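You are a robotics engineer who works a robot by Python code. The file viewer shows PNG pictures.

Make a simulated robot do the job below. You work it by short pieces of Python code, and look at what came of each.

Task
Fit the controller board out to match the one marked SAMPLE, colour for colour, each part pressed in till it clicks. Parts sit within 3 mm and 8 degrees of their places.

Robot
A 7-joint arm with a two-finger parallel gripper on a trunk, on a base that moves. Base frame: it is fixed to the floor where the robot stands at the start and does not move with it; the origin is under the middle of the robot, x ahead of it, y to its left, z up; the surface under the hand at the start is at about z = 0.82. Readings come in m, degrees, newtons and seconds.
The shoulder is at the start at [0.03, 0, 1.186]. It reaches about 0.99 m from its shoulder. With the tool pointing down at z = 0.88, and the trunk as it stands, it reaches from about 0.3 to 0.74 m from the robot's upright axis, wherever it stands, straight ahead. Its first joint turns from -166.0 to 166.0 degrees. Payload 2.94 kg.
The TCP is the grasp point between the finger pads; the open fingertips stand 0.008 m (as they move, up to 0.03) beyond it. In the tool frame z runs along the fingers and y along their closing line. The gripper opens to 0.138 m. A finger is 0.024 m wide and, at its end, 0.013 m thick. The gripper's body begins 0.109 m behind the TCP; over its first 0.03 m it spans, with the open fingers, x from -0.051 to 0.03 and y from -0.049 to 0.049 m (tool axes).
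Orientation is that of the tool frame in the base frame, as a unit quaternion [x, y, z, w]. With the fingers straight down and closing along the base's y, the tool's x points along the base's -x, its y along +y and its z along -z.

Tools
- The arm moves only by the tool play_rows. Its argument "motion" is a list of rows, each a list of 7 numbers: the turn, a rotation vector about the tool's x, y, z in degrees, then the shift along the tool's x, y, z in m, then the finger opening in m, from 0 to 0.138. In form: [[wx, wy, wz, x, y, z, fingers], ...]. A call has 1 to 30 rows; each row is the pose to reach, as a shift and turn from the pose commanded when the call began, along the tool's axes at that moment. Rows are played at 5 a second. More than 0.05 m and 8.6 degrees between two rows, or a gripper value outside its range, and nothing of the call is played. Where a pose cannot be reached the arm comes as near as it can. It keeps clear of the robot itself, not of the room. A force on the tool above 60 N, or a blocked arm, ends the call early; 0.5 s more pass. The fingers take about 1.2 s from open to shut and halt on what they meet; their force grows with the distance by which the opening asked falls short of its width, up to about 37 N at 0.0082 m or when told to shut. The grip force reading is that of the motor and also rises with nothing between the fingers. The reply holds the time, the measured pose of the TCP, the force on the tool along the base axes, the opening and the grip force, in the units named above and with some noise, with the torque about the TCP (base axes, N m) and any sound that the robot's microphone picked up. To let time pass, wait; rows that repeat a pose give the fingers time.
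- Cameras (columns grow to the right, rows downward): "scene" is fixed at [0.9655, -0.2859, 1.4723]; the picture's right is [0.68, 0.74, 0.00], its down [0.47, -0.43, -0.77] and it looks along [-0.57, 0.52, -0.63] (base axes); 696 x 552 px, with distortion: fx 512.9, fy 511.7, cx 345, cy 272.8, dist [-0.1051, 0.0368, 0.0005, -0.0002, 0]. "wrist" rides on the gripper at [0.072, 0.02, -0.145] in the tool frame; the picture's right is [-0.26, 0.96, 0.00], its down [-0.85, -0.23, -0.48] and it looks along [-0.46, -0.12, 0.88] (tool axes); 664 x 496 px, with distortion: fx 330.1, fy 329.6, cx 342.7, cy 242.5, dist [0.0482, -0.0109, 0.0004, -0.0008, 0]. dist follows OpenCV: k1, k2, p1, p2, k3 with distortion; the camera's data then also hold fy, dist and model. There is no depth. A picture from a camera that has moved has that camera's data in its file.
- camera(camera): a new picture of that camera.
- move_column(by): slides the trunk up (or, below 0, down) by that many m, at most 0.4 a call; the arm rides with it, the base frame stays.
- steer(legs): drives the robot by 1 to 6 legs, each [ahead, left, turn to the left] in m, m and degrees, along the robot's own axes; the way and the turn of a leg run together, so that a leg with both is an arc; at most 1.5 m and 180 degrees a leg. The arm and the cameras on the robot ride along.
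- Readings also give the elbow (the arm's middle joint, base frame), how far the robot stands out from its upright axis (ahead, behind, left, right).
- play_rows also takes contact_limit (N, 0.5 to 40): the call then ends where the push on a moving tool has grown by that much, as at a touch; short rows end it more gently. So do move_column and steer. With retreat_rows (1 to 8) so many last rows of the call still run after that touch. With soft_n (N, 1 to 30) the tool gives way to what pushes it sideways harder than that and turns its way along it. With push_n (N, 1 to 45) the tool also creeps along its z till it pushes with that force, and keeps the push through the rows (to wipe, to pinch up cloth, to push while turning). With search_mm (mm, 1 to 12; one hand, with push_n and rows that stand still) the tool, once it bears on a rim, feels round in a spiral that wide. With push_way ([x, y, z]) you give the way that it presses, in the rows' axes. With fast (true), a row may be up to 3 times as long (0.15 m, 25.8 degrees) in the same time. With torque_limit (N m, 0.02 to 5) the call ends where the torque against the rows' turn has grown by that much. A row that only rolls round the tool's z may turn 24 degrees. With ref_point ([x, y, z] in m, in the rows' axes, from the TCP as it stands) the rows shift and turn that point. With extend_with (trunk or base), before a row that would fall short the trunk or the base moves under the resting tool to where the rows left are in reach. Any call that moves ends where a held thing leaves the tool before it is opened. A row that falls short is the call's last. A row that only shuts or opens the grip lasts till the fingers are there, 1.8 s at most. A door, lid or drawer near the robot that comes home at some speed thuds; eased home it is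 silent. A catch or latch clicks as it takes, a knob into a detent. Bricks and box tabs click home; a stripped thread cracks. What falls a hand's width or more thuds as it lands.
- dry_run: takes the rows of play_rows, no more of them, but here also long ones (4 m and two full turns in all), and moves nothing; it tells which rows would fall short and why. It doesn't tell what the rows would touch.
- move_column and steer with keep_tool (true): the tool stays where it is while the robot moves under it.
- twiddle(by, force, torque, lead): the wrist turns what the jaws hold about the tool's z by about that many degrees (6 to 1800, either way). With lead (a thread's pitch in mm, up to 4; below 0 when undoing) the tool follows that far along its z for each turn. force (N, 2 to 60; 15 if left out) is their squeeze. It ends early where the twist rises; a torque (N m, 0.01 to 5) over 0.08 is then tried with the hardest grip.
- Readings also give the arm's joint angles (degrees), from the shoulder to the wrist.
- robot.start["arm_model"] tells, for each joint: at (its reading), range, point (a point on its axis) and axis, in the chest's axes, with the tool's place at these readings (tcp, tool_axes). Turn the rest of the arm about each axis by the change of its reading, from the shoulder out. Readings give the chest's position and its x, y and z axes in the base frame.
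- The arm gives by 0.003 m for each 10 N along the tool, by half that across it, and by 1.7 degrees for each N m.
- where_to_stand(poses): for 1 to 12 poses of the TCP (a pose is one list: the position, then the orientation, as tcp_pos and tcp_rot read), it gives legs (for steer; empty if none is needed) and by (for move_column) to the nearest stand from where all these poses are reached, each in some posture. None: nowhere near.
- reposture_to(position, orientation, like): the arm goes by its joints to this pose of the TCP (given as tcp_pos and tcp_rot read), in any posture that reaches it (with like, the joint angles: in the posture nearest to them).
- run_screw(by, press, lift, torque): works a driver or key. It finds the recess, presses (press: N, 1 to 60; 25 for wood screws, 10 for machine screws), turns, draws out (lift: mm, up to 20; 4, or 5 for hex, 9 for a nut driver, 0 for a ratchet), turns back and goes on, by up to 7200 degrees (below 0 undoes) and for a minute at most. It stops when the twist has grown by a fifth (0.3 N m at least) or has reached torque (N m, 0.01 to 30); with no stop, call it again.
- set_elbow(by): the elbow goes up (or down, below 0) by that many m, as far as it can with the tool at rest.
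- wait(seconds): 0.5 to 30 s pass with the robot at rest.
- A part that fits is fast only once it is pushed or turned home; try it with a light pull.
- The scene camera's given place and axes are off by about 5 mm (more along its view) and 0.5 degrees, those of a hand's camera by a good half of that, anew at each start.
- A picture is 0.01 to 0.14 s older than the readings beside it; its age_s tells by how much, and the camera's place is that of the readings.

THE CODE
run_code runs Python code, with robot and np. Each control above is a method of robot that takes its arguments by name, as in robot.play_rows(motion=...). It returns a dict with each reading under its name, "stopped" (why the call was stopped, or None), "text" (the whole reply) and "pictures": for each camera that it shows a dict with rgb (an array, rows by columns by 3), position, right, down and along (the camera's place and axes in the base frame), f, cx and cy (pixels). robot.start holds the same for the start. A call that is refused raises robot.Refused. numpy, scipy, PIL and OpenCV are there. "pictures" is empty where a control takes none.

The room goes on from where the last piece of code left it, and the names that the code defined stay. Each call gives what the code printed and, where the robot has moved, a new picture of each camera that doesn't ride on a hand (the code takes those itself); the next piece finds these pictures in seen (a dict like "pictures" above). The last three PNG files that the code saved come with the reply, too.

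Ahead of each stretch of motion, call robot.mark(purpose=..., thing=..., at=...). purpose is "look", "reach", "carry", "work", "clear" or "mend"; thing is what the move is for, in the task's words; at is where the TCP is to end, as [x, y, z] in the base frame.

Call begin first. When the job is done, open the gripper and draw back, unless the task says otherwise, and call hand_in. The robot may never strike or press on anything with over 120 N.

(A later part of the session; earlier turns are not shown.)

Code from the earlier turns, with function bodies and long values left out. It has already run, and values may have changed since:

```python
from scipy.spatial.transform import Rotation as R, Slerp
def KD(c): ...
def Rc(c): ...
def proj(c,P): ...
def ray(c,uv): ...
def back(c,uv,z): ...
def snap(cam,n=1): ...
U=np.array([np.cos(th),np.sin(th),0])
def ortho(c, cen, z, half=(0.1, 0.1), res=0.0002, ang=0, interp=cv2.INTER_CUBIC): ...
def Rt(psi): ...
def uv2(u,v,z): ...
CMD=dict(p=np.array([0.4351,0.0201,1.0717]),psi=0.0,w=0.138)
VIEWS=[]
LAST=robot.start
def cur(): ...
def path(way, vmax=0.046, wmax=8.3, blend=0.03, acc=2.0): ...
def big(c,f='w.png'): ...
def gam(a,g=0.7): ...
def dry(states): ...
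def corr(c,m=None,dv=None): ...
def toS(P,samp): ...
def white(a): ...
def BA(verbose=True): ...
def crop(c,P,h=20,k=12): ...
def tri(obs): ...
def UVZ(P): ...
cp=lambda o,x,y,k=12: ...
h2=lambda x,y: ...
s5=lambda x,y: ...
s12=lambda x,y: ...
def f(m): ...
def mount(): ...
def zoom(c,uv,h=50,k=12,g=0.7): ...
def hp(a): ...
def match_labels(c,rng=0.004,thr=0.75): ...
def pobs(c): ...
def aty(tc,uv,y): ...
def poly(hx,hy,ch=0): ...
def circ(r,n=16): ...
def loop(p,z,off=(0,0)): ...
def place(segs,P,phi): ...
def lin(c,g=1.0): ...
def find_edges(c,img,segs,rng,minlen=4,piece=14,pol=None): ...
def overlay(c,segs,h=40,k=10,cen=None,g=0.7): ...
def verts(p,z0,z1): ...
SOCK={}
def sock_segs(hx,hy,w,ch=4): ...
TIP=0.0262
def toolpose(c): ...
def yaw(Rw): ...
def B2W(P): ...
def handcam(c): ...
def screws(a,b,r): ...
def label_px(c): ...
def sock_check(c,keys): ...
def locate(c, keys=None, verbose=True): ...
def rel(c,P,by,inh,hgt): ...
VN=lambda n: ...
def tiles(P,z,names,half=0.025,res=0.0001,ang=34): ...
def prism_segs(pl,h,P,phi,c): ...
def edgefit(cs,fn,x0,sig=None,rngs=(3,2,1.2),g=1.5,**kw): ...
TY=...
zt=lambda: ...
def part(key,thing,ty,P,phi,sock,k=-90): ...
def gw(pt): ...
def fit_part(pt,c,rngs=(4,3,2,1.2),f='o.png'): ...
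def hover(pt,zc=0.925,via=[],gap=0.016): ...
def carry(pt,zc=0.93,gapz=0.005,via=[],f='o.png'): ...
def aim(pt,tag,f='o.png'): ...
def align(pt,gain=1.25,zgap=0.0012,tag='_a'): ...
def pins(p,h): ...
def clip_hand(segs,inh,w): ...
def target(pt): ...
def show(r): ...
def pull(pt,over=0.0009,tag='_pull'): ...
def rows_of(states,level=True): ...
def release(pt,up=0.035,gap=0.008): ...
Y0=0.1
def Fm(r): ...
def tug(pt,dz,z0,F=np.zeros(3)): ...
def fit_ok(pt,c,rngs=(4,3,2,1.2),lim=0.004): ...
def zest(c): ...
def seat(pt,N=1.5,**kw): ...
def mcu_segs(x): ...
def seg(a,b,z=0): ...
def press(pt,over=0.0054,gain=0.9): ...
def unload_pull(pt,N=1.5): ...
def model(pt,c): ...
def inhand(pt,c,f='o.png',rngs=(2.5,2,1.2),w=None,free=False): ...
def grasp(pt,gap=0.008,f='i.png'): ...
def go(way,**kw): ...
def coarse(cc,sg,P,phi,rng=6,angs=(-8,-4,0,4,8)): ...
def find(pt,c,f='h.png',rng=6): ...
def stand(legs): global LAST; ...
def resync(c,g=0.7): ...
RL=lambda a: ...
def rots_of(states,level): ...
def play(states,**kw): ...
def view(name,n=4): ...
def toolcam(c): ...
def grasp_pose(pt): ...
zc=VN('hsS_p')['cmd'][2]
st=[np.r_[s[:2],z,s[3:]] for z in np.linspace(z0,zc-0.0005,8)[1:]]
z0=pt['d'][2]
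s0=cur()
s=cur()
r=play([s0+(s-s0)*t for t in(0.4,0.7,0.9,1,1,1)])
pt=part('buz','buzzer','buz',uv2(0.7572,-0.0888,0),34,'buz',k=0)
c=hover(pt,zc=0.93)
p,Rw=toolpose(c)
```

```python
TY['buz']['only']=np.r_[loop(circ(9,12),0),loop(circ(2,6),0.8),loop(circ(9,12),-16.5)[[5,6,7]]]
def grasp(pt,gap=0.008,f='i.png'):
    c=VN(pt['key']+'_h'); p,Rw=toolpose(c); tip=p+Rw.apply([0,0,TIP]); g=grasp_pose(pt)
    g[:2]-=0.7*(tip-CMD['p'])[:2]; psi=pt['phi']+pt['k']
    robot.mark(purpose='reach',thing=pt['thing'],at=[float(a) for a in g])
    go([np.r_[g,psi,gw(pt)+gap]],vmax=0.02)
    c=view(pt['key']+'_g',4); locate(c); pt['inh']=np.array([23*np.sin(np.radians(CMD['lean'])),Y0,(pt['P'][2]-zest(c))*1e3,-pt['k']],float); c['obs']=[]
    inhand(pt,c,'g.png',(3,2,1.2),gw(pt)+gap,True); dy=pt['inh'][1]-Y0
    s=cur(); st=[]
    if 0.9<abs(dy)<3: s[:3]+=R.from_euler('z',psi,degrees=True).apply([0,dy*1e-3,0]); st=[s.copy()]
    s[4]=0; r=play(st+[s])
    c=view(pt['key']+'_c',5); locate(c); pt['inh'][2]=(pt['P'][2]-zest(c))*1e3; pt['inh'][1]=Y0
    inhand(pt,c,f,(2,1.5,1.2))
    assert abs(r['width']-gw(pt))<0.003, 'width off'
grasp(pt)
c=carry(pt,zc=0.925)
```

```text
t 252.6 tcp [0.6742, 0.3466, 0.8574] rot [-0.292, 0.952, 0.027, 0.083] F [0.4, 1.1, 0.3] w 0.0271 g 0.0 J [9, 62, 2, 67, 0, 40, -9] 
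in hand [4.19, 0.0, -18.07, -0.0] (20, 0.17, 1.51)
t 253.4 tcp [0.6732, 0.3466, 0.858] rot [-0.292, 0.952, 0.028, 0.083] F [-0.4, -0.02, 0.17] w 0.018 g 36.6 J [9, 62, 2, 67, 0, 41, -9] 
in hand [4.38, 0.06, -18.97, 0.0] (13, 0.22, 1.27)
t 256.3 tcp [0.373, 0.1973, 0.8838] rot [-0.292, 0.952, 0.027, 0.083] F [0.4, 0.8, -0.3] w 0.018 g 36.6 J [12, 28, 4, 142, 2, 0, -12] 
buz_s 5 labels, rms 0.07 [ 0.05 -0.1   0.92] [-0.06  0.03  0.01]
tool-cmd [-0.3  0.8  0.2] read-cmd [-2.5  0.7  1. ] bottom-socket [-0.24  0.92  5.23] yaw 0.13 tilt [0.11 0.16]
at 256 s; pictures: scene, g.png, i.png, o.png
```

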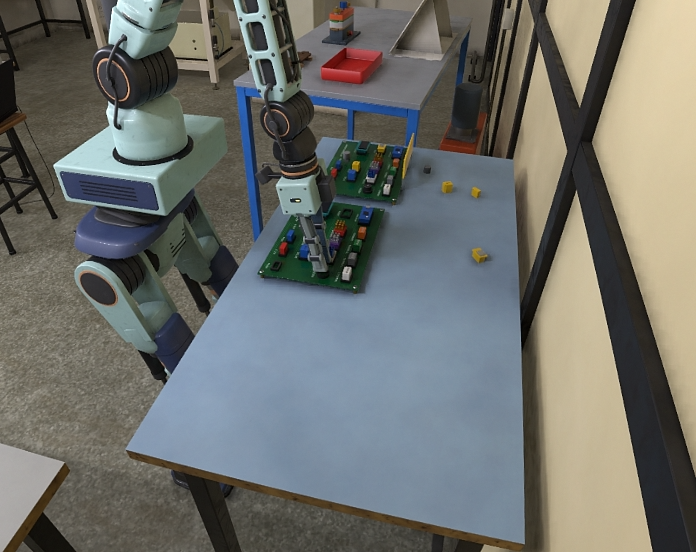

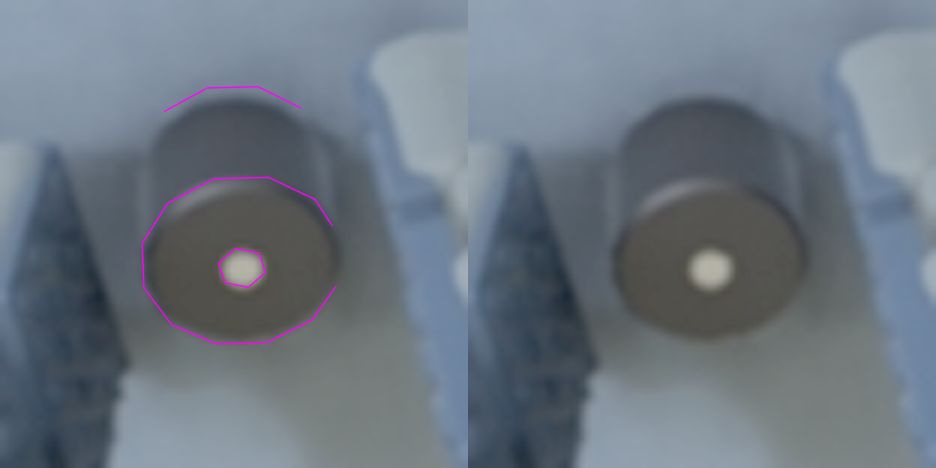

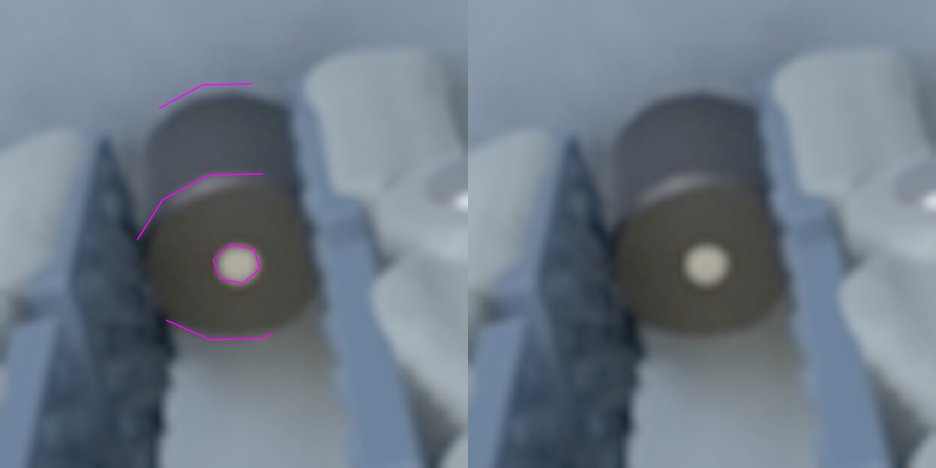

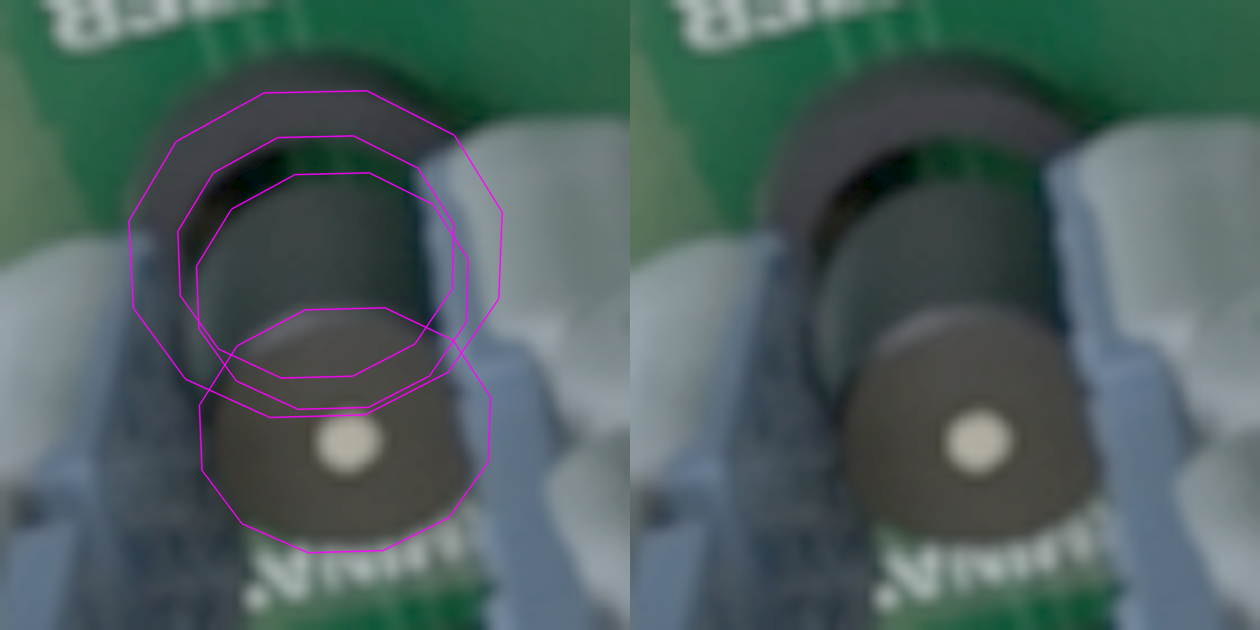

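```python
def tug(pt,dz,z0,F=None):
    if F is None: F=Fm(LAST)
    s0=cur(); s=cur(); s[2]+=dz; s[:2]+=F[:2]*0.00022
    r=play([s0+(s-s0)*t for t in((0.45,0.8,1,1,1) if dz>0.001 else (0.6,1,1,1))]); aim(pt,'_pull%d'%len(VIEWS),None); VIEWS[-1]['obs']=[]
    pt['rose']=(pt['d'][2]-z0)*1e3; pt['pullF']=Fm(r)[2]; print('PULL force',Fm(r),'rose mm',round(pt['rose'],2),r.get('heard'))
    pt['ok']=(not r.get('heard')) and pt['rose']<0.4 and pt['pullF']<-0.8; return r
r=seat(pt,N=1.0,gain=0.9)
if pt['ok']:
    release(pt,up=0.04)
    pt=part('rad','radio','rad',uv2(0.720,0.098,0),-112,'rad',k=90); CMD['lean_to']=0.0
    c=hover(pt,zc=0.93); find(pt,c,rng=5); big(c)
    p,Rw=toolpose(c); print(UVZ(p-CMD['p']),(Rw*Rt(CMD['psi']).inv()).as_rotvec(degrees=True))
```

```text
t 258.4 tcp [0.3746, 0.1962, 0.8729] rot [-0.292, 0.952, 0.028, 0.084] F [-3.72, -4.79, 20.81] w 0.018 g 36.9 J [12, 30, 4, 142, 2, -2, -12] heard: snap
buz_p 6 labels, rms 0.07 [0.43 0.52 0.2 ] [-0.09  0.06 -0.02]
tool-cmd [-0.9  0.9  6.3] read-cmd [-2.  -0.3  6.3] bottom-socket [-0.57  0.08 -4.91] yaw 0.11 tilt [0.19 0.07]
t 259.7 tcp [0.3747, 0.1963, 0.8729] rot [-0.292, 0.953, 0.027, 0.081] F [-2.47, -2.91, 0.22] w 0.018 g 36.6 J [12, 30, 4, 142, 2, -1, -12] 
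t 260.6 tcp [0.3748, 0.1962, 0.8729] rot [-0.292, 0.952, 0.028, 0.082] F [-2.83, -0.46, -0.32] w 0.018 g 37.2 J [13, 30, 4, 142, 2, -1, -12] 
buz_pull118 6 labels, rms 0.06 [ 2.37  0.35 -1.18] [-0.08  0.01 -0.02]
tool-cmd [ 0.   1.  -1.1] read-cmd [-1.  -0.2 -1. ] bottom-socket [-0.58  0.07 -4.99] yaw 0.17 tilt [-0.03  0.24]
PULL force [-2.83 -0.46 -0.32] rose mm -0.08 None
t 261.5 tcp [0.3747, 0.1963, 0.8729] rot [-0.292, 0.952, 0.027, 0.082] F [-1.5, -2.38, -3.06] w 0.018 g 36.9 J [12, 30, 4, 142, 2, -1, -12] 
buz_pull119 6 labels, rms 0.08 [ 2.3   0.38 -1.19] [-0.1   0.01 -0.02]
tool-cmd [ 0.6  0.8 -1.7] read-cmd [-0.5 -0.3 -1.7] bottom-socket [-0.59  0.09 -4.97] yaw 0.14 tilt [-0.05  0.13]
PULL force [-1.5  -2.38 -3.06] rose mm -0.06 None
OK
t 263.4 tcp [0.3743, 0.1949, 0.9131] rot [-0.292, 0.952, 0.027, 0.083] F [0.6, -0.1, 0.3] w 0.0255 g 0.2 J [13, 22, 5, 143, 2, 6, -11] 
t 266.1 tcp [0.5409, 0.4824, 0.8829] rot [0.191, 0.982, -0.001, -0.002] F [-0.1, -0.2, -0.3] w 0.0337 g 0.1 J [-17, 63, -15, 62, 17, 57, 56] 
rad [0.7197 0.0975 0.8396] [   0.57   -0.6  -112.46] (11, 0.25, 1.35)
[-0.0007 -0.0006 -0.0015] [-0.02665728  0.13634388 -0.09883358]
at 266 s; pictures: scene, p.png, h.png, w.png
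```

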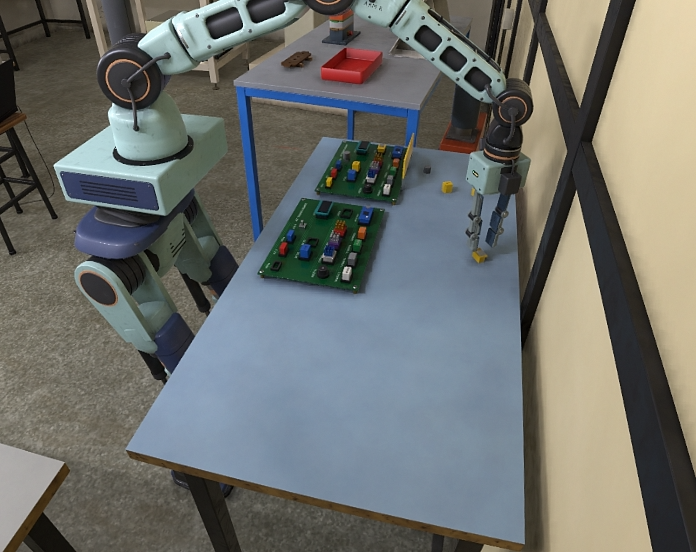

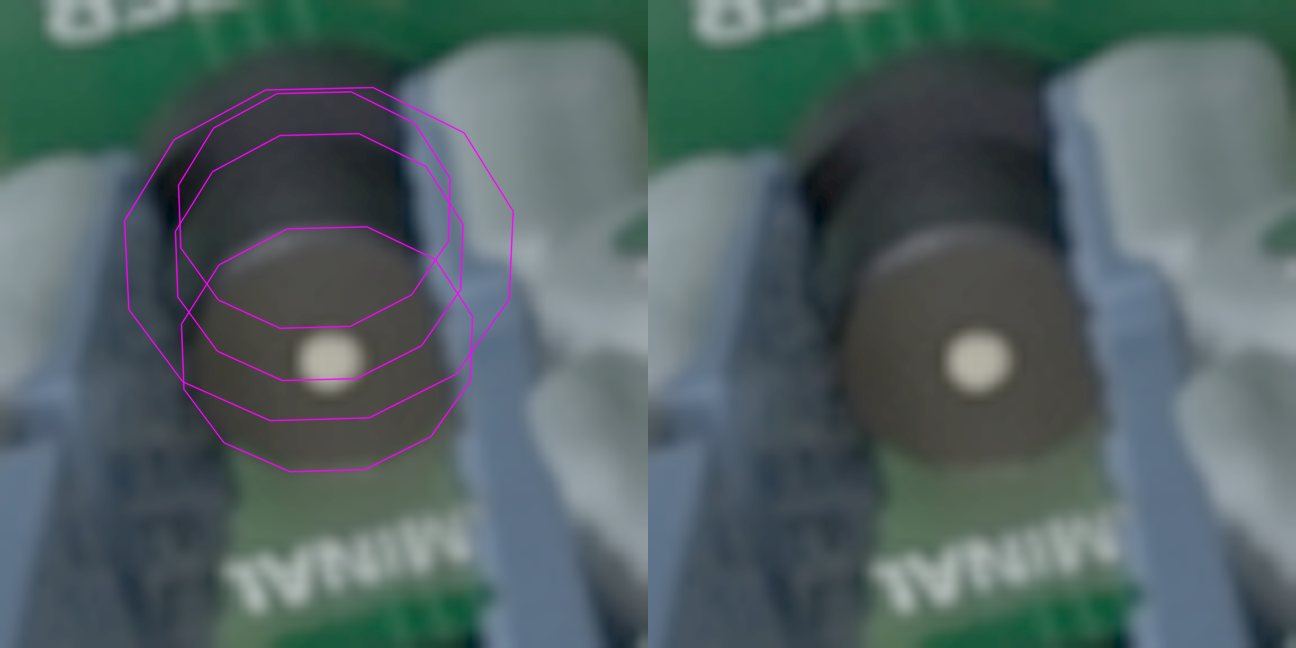

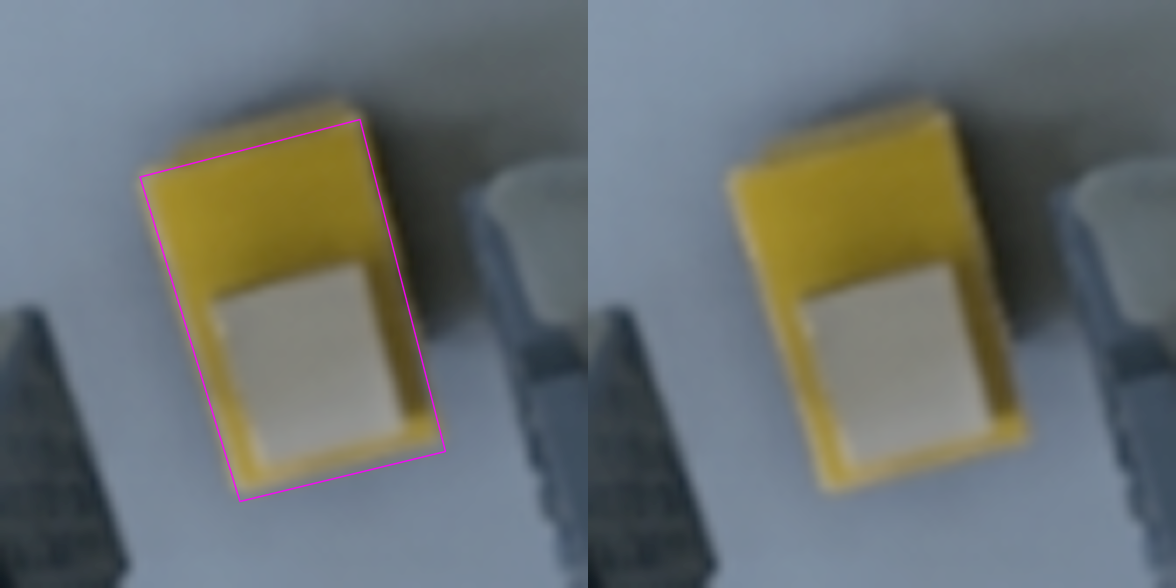

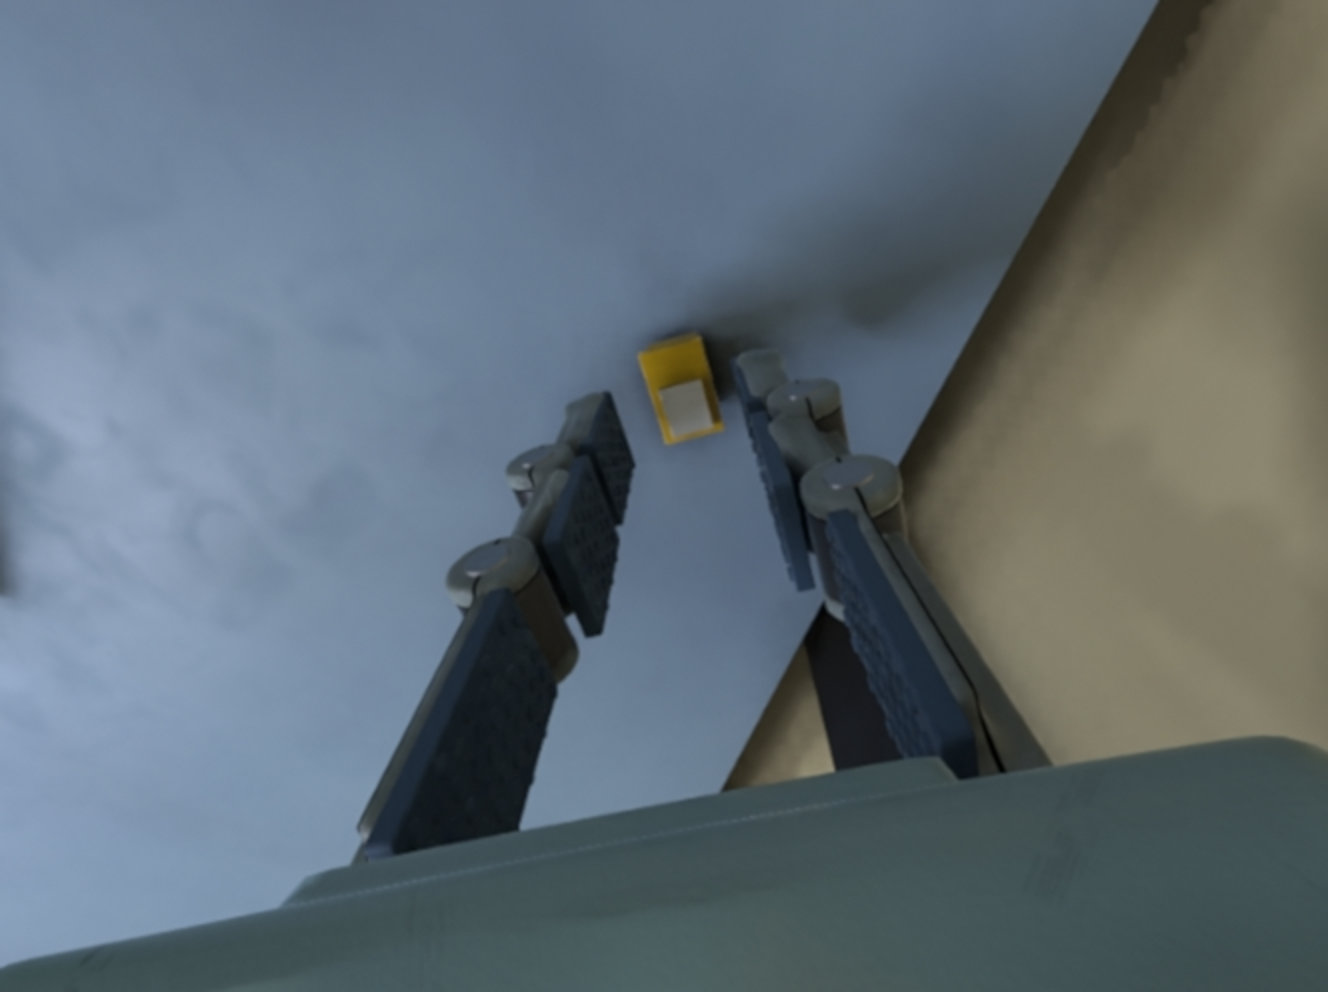

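```python
TY['rad']['only']=np.r_[loop(poly(9.5,15.5),0)[[0,2,3]],loop(poly(8,14),-16.8)[[1]]]
fit_part(pt,c,(2.5,1.8,1.2),None)
grasp(pt)
c=carry(pt,zc=0.928)
```

```text
rad [0.7192 0.0982 0.8396] [  -0.81    0.31 -112.23] (11, 0.21, 0.79)
t 267.2 tcp [0.5407, 0.4843, 0.8587] rot [0.191, 0.982, 0.0, -0.002] F [0.4, 0.8, 1.1] w 0.0284 g 0.0 J [-17, 66, -15, 61, 17, 55, 56] 
in hand [1.14, -0.38, -18.75, -89.93] (8, 0.04, 0.18)
t 268.0 tcp [0.5423, 0.4844, 0.8589] rot [0.191, 0.982, 0.0, -0.002] F [0.22, 0.22, 0.03] w 0.0192 g 37.2 J [-17, 66, -15, 61, 17, 55, 56] 
in hand [0.96, 0.1, -18.93, -90.0] (3, 0.04, 0.33)
t 272.7 tcp [0.2532, 0.3782, 0.8835] rot [0.883, -0.47, -0.001, 0.001] F [-0.4, 0.0, 0.5] w 0.0186 g 36.9 J [-14, 34, 15, 126, -22, 22, -43] 
rad_s 5 labels, rms 0.06 [-0.92  2.05 -1.72] [-0.07  0.17 -0.11]
tool-cmd [1.1 2.3 3.1] read-cmd [-0.2  1.5  0.4] bottom-socket [0.92 2.42 8.1 ] yaw -0.02 tilt [-0.32  0.23]
at 273 s; pictures: scene, g.png, i.png, o.png
```

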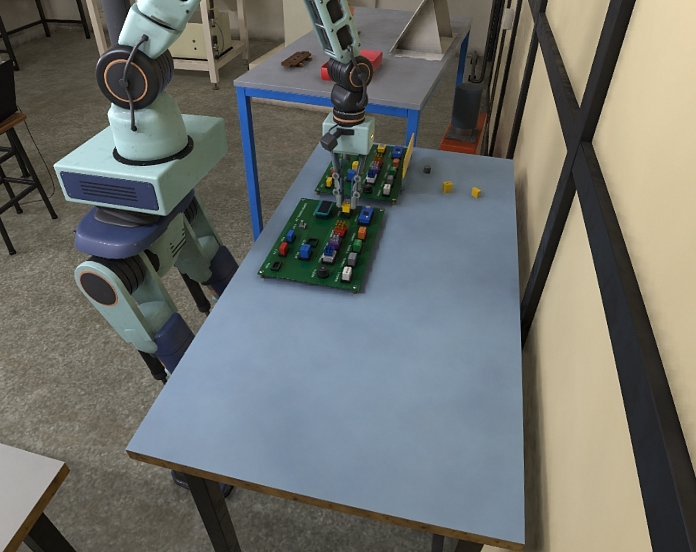

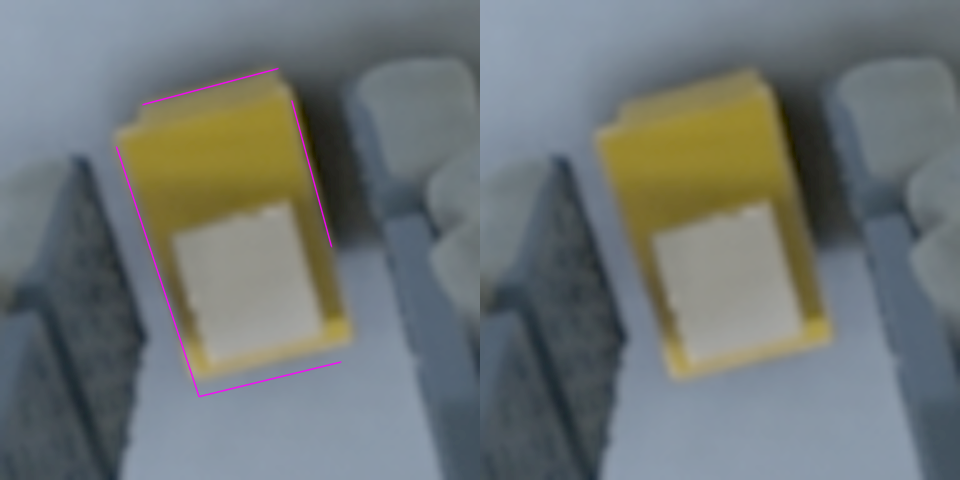

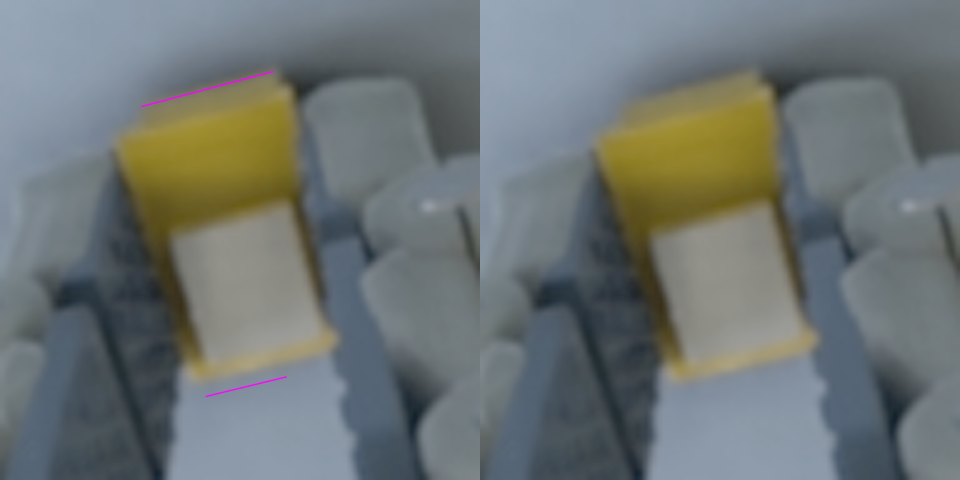

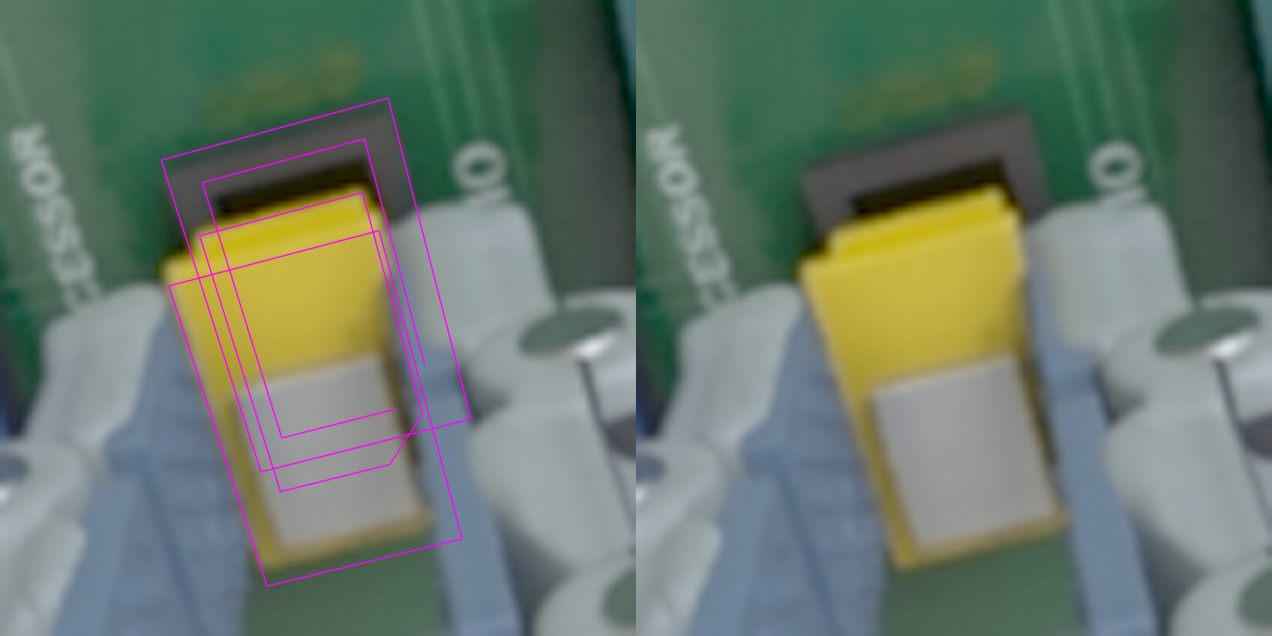

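```python
P,by=B2W(SOCK['rad']['P'])
fn=lambda x: place(sock_segs(x[2],x[3],3.2,4.5),P+uv2(x[0],x[1],0)*1e-3,by); xs=[]
for n in ['drvR_s','disp_s','stand94','board']:
    x,q=edgefit(corr(VN(n)),fn,[0,0.4,8.2,13.3],rngs=(2,1.5,1.2)); print(n,x.round(2),q); xs.append(x)
x=np.median(xs[:3],0); SOCK['rad']['P']=SOCK['rad']['P']+uv2(x[0],x[1],0)*1e-3; SOCK['rad']['hy']=x[3]
hf=x[3]-0.2; TY['rad'].update(foot=poly(8,hf,4.5),pl=poly(9.5,15.2),only=np.r_[loop(poly(9.5,15.2),0)[[0,2,3]],loop(poly(8,hf),-16.8)[[1]]])
pt['inh'][0]=-0.3; inhand(pt,c,'i.png',(2,1.5,1.2)); c=aim(pt,'_s2'); pobs(c)
```

```text
drvR_s [ 0.11  0.58  8.22 13.14] (19, 0.04, 0.14)
disp_s [ 0.15  0.38  8.13 13.16] (20, 0.05, 0.45)
stand94 [ 0.02  0.52  8.19 13.18] (23, 0.03, 0.15)
board [ 0.15  0.68  8.18 13.08] (15, 0.06, 0.53)
in hand [-0.29, 0.1, -18.93, -90.01] (3, 0.08, 0.7)
rad_s2 5 labels, rms 0.06 [-0.91  2.05 -1.73] [-0.07  0.17 -0.11]
tool-cmd [1.1 2.3 3.1] read-cmd [-0.2  1.5  0.4] bottom-socket [0.8  0.65 8.1 ] yaw -0.03 tilt [-0.32  0.22]
rad_s2 D1(0.77 -1.0 -0.9) BUZ'(0.88 -0.6 -3.6) F3'(0.91 0.7 -3.5) SOR(0.93 0.5 -1.8) CON(0.89 0.4 -1.3)
at 273 s; pictures: i.png, o.png
```

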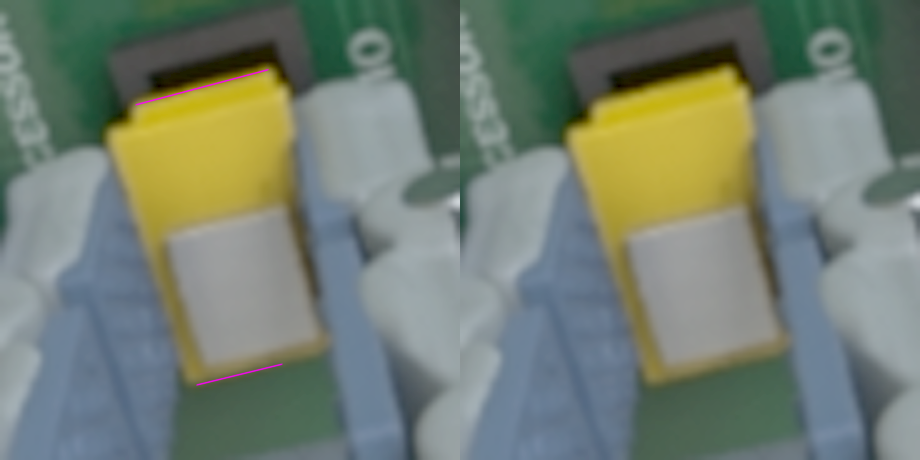

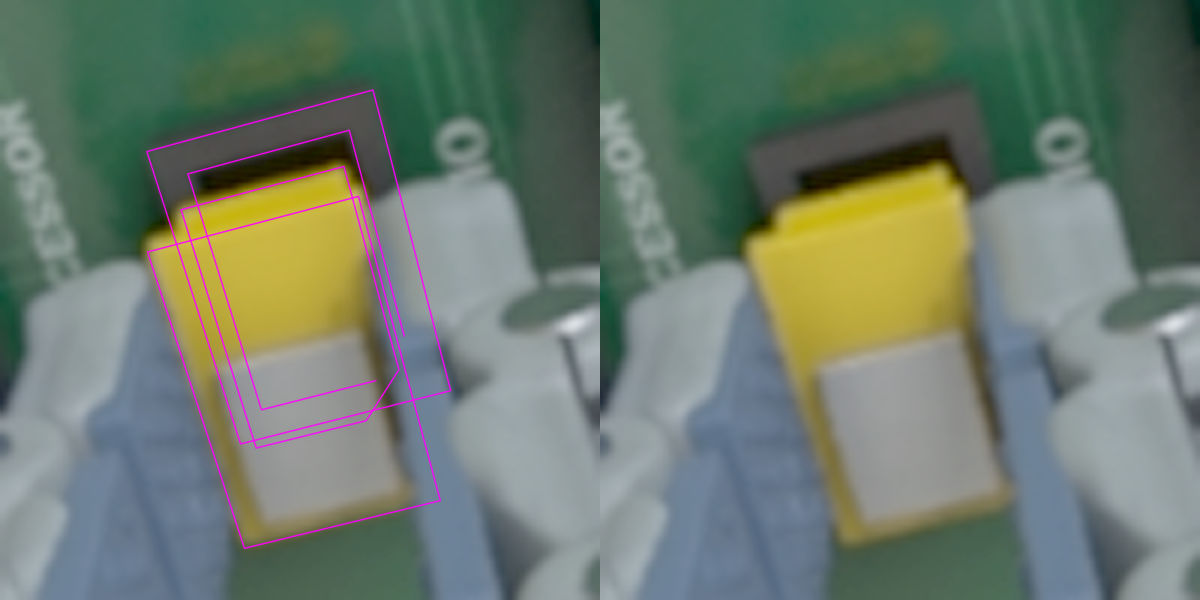

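```python
r=seat(pt,N=1.0,gain=0.9)
if pt['ok']:
    release(pt,gap=0.006)
    pt=part('relayY','yellow relay','relay',uv2(0.6325,0.357,0),150,'R1',k=-90)
    c=hover(pt,zc=0.925,via=[np.r_[uv2(0.45,0.187,0.922),116,0.028],np.r_[uv2(0.585,0.262,0.925),83,0.032]]); find(pt,c,rng=5); big(c)
    p,Rw=toolpose(c); print(UVZ(p-CMD['p']),(Rw*Rt(CMD['psi']).inv()).as_rotvec(degrees=True))
```

```text
t 274.9 tcp [0.2532, 0.3783, 0.8733] rot [0.883, -0.47, -0.001, -0.002] F [-1.33, 1.68, 16.7] w 0.0186 g 36.7 J [-15, 35, 14, 126, -23, 20, -42] heard: snap
rad_p 7 labels, rms 0.07 [0.98 0.29 0.11] [-0.04  0.11 -0.01]
tool-cmd [0.8 2.4 6.5] read-cmd [0.6 2.1 7.3] bottom-socket [-0.05  0.17 -5.61] yaw -0.03 tilt [0.05 0.17]
t 276.2 tcp [0.2532, 0.3783, 0.8733] rot [0.883, -0.47, -0.001, -0.001] F [-0.54, 2.77, 2.12] w 0.0186 g 36.8 J [-15, 35, 14, 127, -23, 20, -42] 
t 277.3 tcp [0.2533, 0.3784, 0.8733] rot [0.883, -0.47, -0.001, -0.001] F [-1.67, 2.14, 0.04] w 0.0186 g 36.5 J [-15, 35, 14, 126, -23, 21, -42] 
rad_pull126 7 labels, rms 0.07 [1.02 0.28 0.14] [-0.03  0.1  -0.02]
tool-cmd [ 0.6  1.9 -0.5] read-cmd [0.5 1.6 0.3] bottom-socket [-0.04  0.18 -5.59] yaw -0.05 tilt [-0.03  0.14]
PULL force [-1.67  2.14  0.04] rose mm 0.03 None
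t 278.2 tcp [0.2532, 0.3784, 0.8733] rot [0.882, -0.47, -0.001, -0.001] F [-0.06, 0.6, -2.77] w 0.0186 g 36.4 J [-15, 35, 14, 126, -23, 21, -42] 
rad_pull127 7 labels, rms 0.06 [0.95 0.26 0.1 ] [-0.04  0.1  -0.02]
tool-cmd [ 0.6  1.3 -1.2] read-cmd [ 0.5  1.1 -0.4] bottom-socket [-0.04  0.18 -5.6 ] yaw -0.07 tilt [-0.05  0.12]
PULL force [-0.06  0.6  -2.77] rose mm 0.01 None
OK
t 279.7 tcp [0.2531, 0.3774, 0.9081] rot [0.882, -0.47, -0.001, -0.001] F [-1.0, 0.3, -0.2] w 0.0248 g 0.0 J [-12, 30, 18, 127, -20, 26, -44] 
t 282.2 tcp [0.3244, 0.6512, 0.891] rot [-0.499, 0.867, 0.001, 0.001] F [-0.5, 0.6, 0.2] w 0.0305 g 0.0 J [-32, 64, 4, 57, -4, 59, 9] 
relayY [0.6328 0.3576 0.8461] [-2.0000e-02  1.5000e-01  1.5011e+02] (12, 0.13, 0.89)
[ 0.0012  0.0017 -0.001 ] [ 0.18968452 -0.01590991 -0.21961274]
at 282 s; pictures: scene, p.png, h.png, w.png
```

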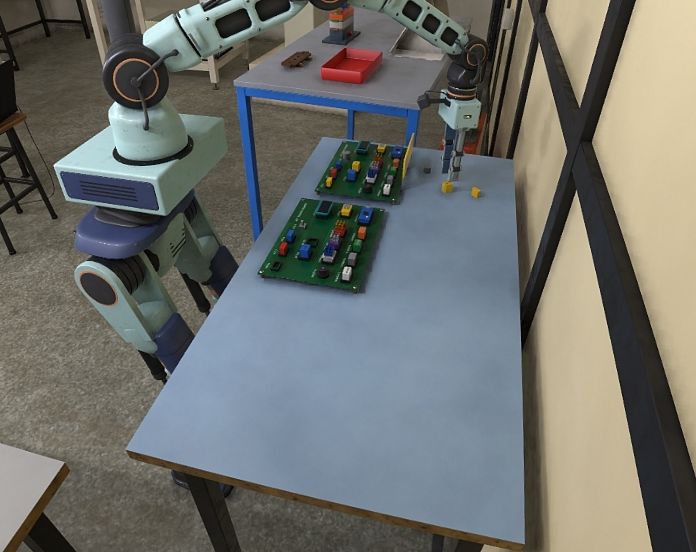

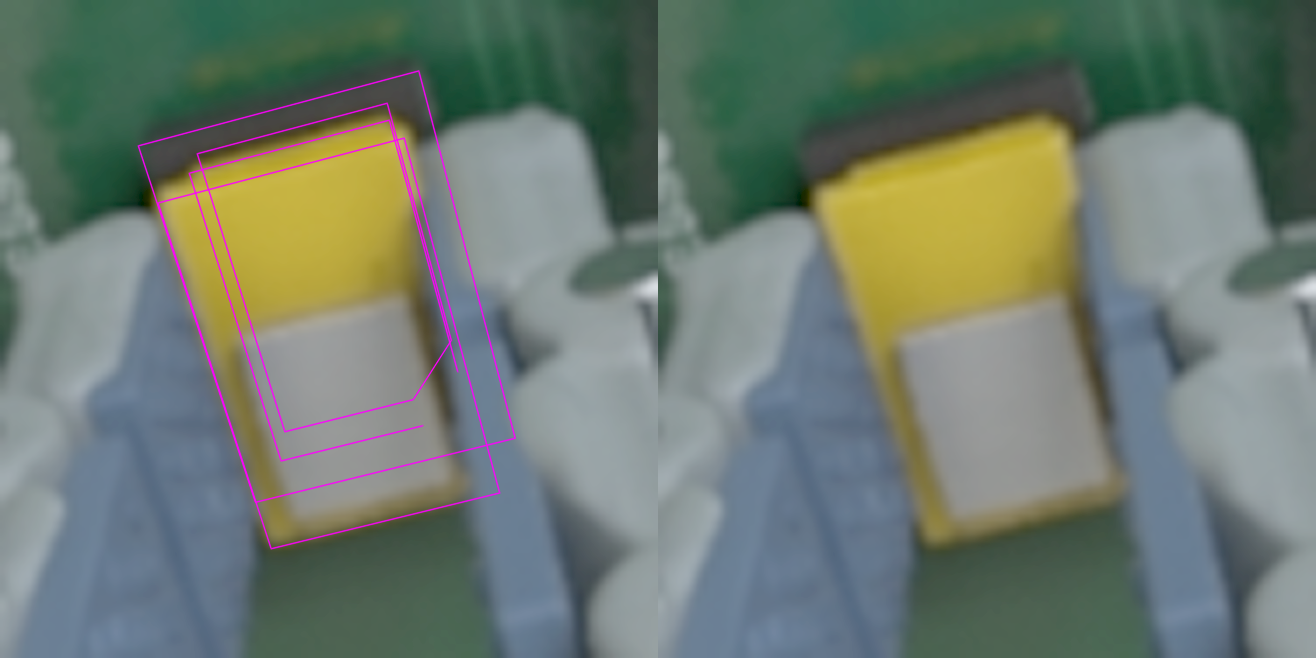

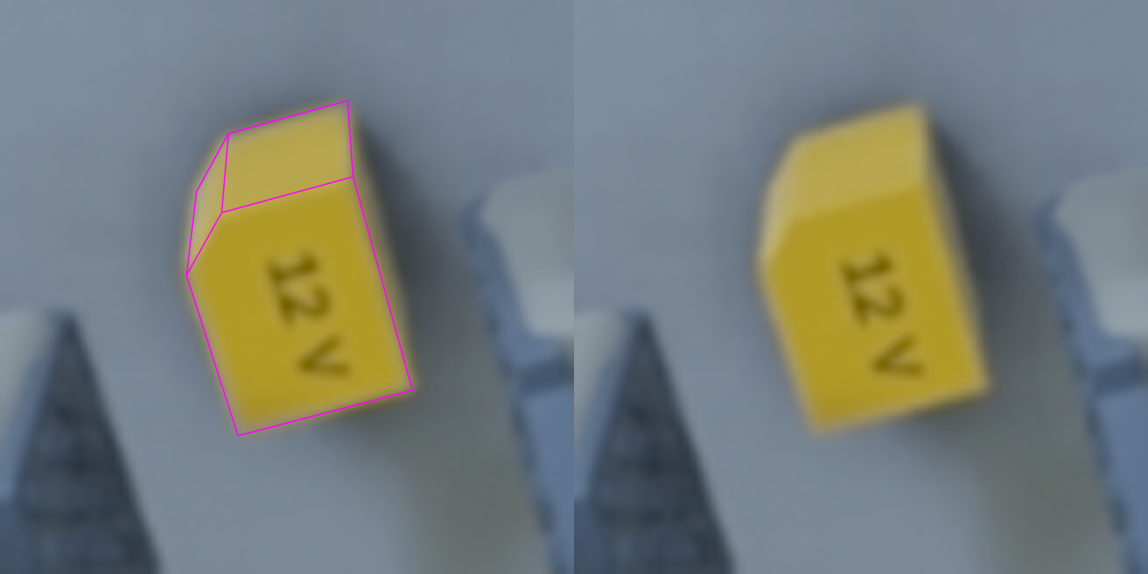

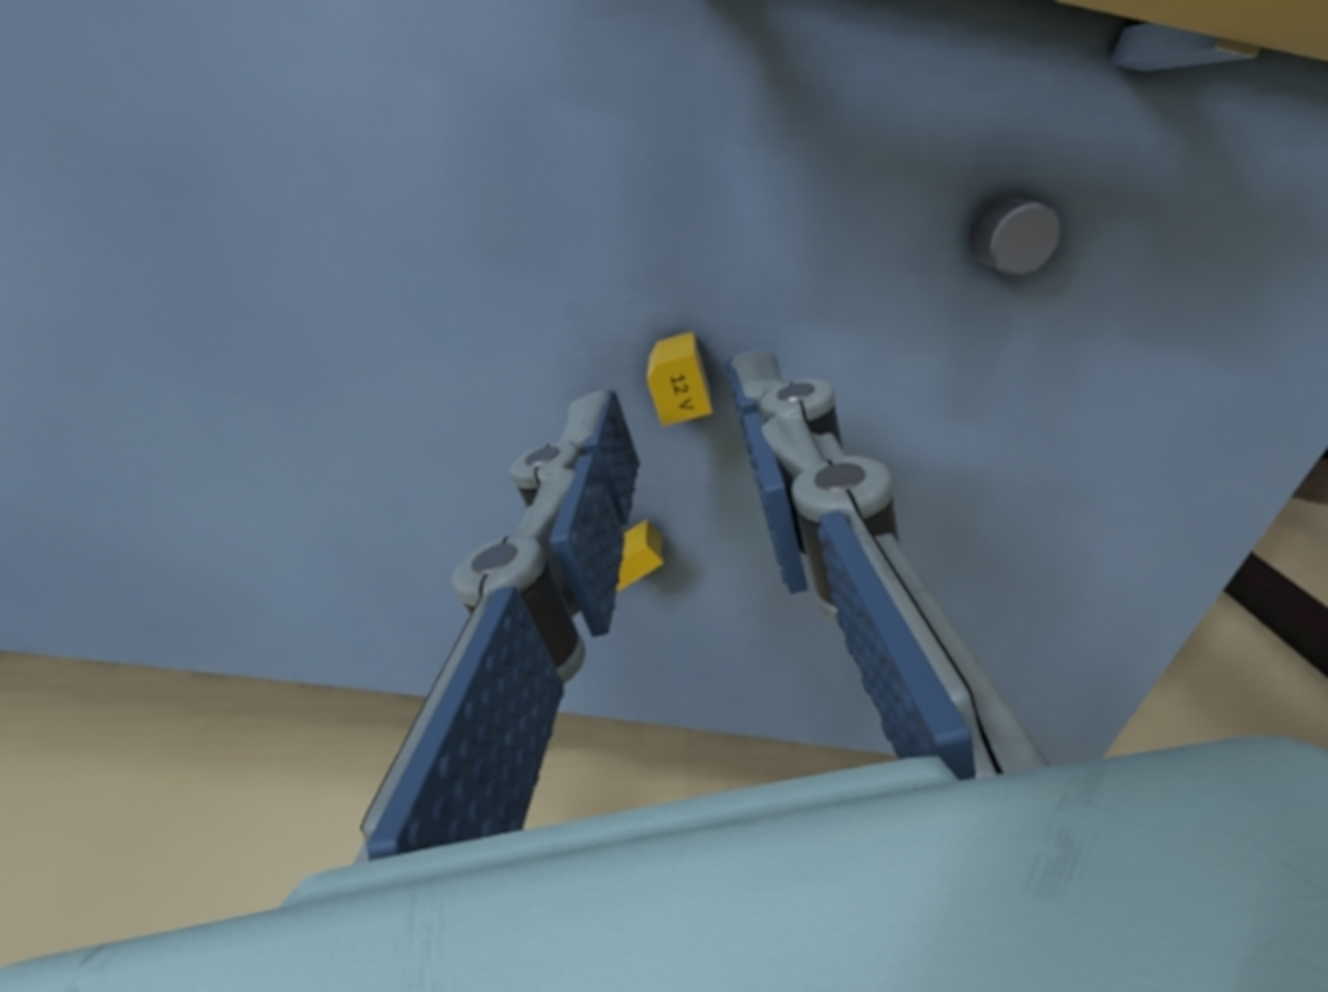

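```python
grasp(pt)
c=carry(pt,zc=0.935)
```

```text
t 283.2 tcp [0.3251, 0.6489, 0.8585] rot [-0.5, 0.866, 0.001, -0.001] F [-0.5, -0.4, 0.2] w 0.0254 g 0.0 J [-32, 67, 4, 57, -4, 56, 9] 
in hand [0.59, 0.25, -13.1, 90.95] (7, 0.15, 1.11)
t 284.0 tcp [0.3252, 0.6489, 0.8587] rot [-0.5, 0.866, 0.001, 0.0] F [0.35, -0.34, 0.22] w 0.0159 g 36.5 J [-32, 67, 4, 57, -4, 56, 9] 
in hand [0.15, 0.06, -13.24, 89.99] (3, 0.9, 1.65)
t 288.2 tcp [0.2861, 0.2503, 0.8832] rot [0.468, 0.884, 0.0, 0.0] F [0.1, -1.4, 0.3] w 0.0159 g 37.2 J [-23, 28, -14, 141, 30, 13, 70] 
relayY_s 7 labels, rms 0.07 [ 0.52 -1.34 -0.05] [-0.12  0.05 -0.03]
tool-cmd [-0.4  1.4 -1.4] read-cmd [-0.3  1.2 -0.7] bottom-socket [-0.52  1.31  3.62] yaw 0.14 tilt [-0.11 -0.14]
at 288 s; pictures: scene, g.png, i.png, o.png
```

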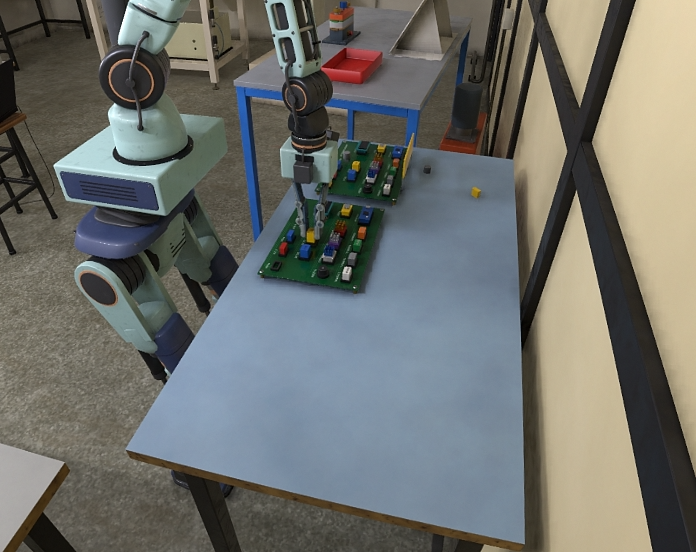

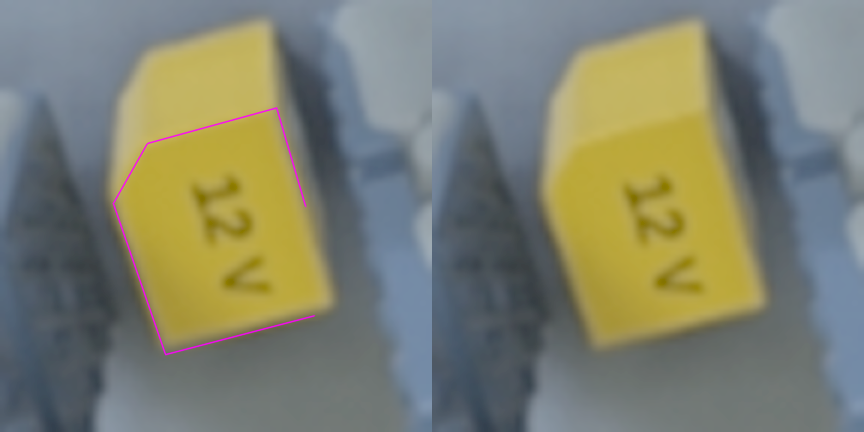

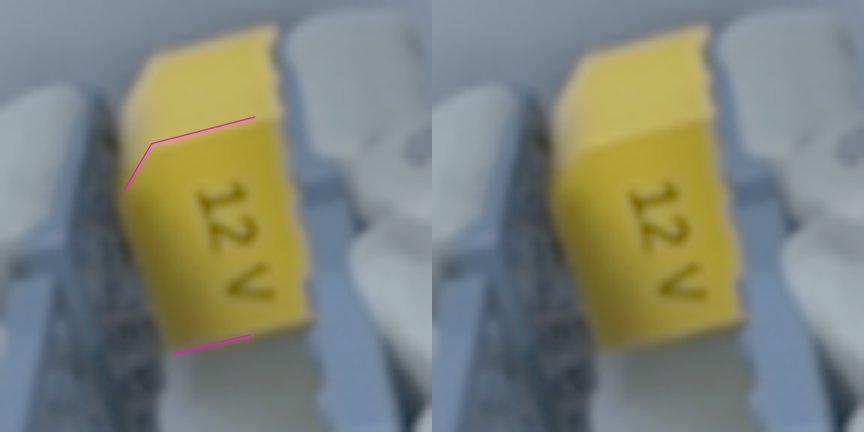

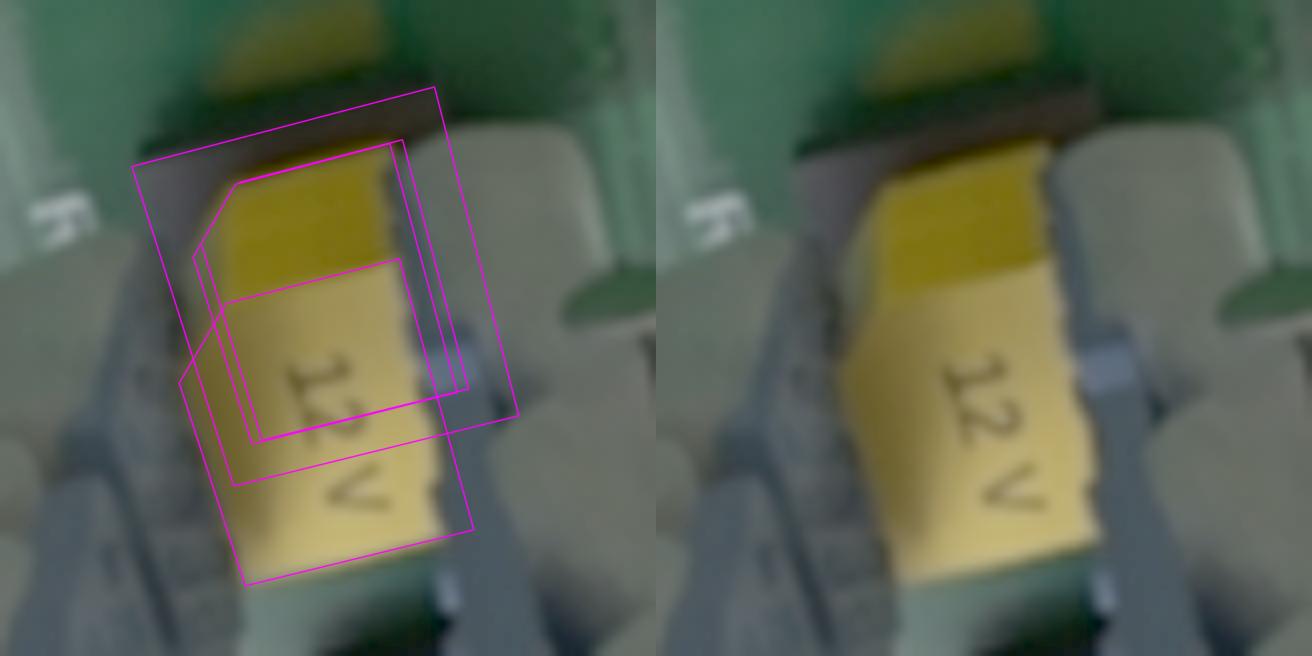

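```python
r=seat(pt,N=1.0,gain=1.0)
print(pt['ok'])
```

```text
t 290.4 tcp [0.2869, 0.2495, 0.8745] rot [0.471, 0.882, 0.001, 0.0] F [-1.15, -0.78, 20.48] w 0.0159 g 36.4 J [-21, 30, -12, 141, 32, 11, 69] heard: snap
relayY_p 7 labels, rms 0.06 [ 0.74 -0.55 -0.3 ] [-0.01  0.12 -0.04]
tool-cmd [-0.6  1.4  5.7] read-cmd [-0.6  1.4  6.4] bottom-socket [ 0.    0.09 -5.12] yaw 0.04 tilt [0.07 0.  ]
t 291.7 tcp [0.287, 0.2496, 0.8745] rot [0.469, 0.883, 0.0, 0.0] F [-1.58, -1.79, -0.4] w 0.0159 g 36.5 J [-21, 30, -12, 141, 31, 12, 69] 
t 292.6 tcp [0.287, 0.2495, 0.8745] rot [0.469, 0.883, 0.001, -0.001] F [-2.52, 1.43, -3.92] w 0.0159 g 36.9 J [-21, 29, -12, 141, 32, 12, 69] 
relayY_pull133 7 labels, rms 0.07 [ 0.8  -0.61 -0.36] [-0.01  0.11 -0.04]
tool-cmd [ 0.   1.5 -1.4] read-cmd [-0.1  1.5 -0.7] bottom-socket [-0.    0.09 -5.1 ] yaw 0.08 tilt [-0.05  0.04]
PULL force [-2.52  1.43 -3.92] rose mm 0.02 None
OK
True
at 293 s; pictures: scene, p.png
```

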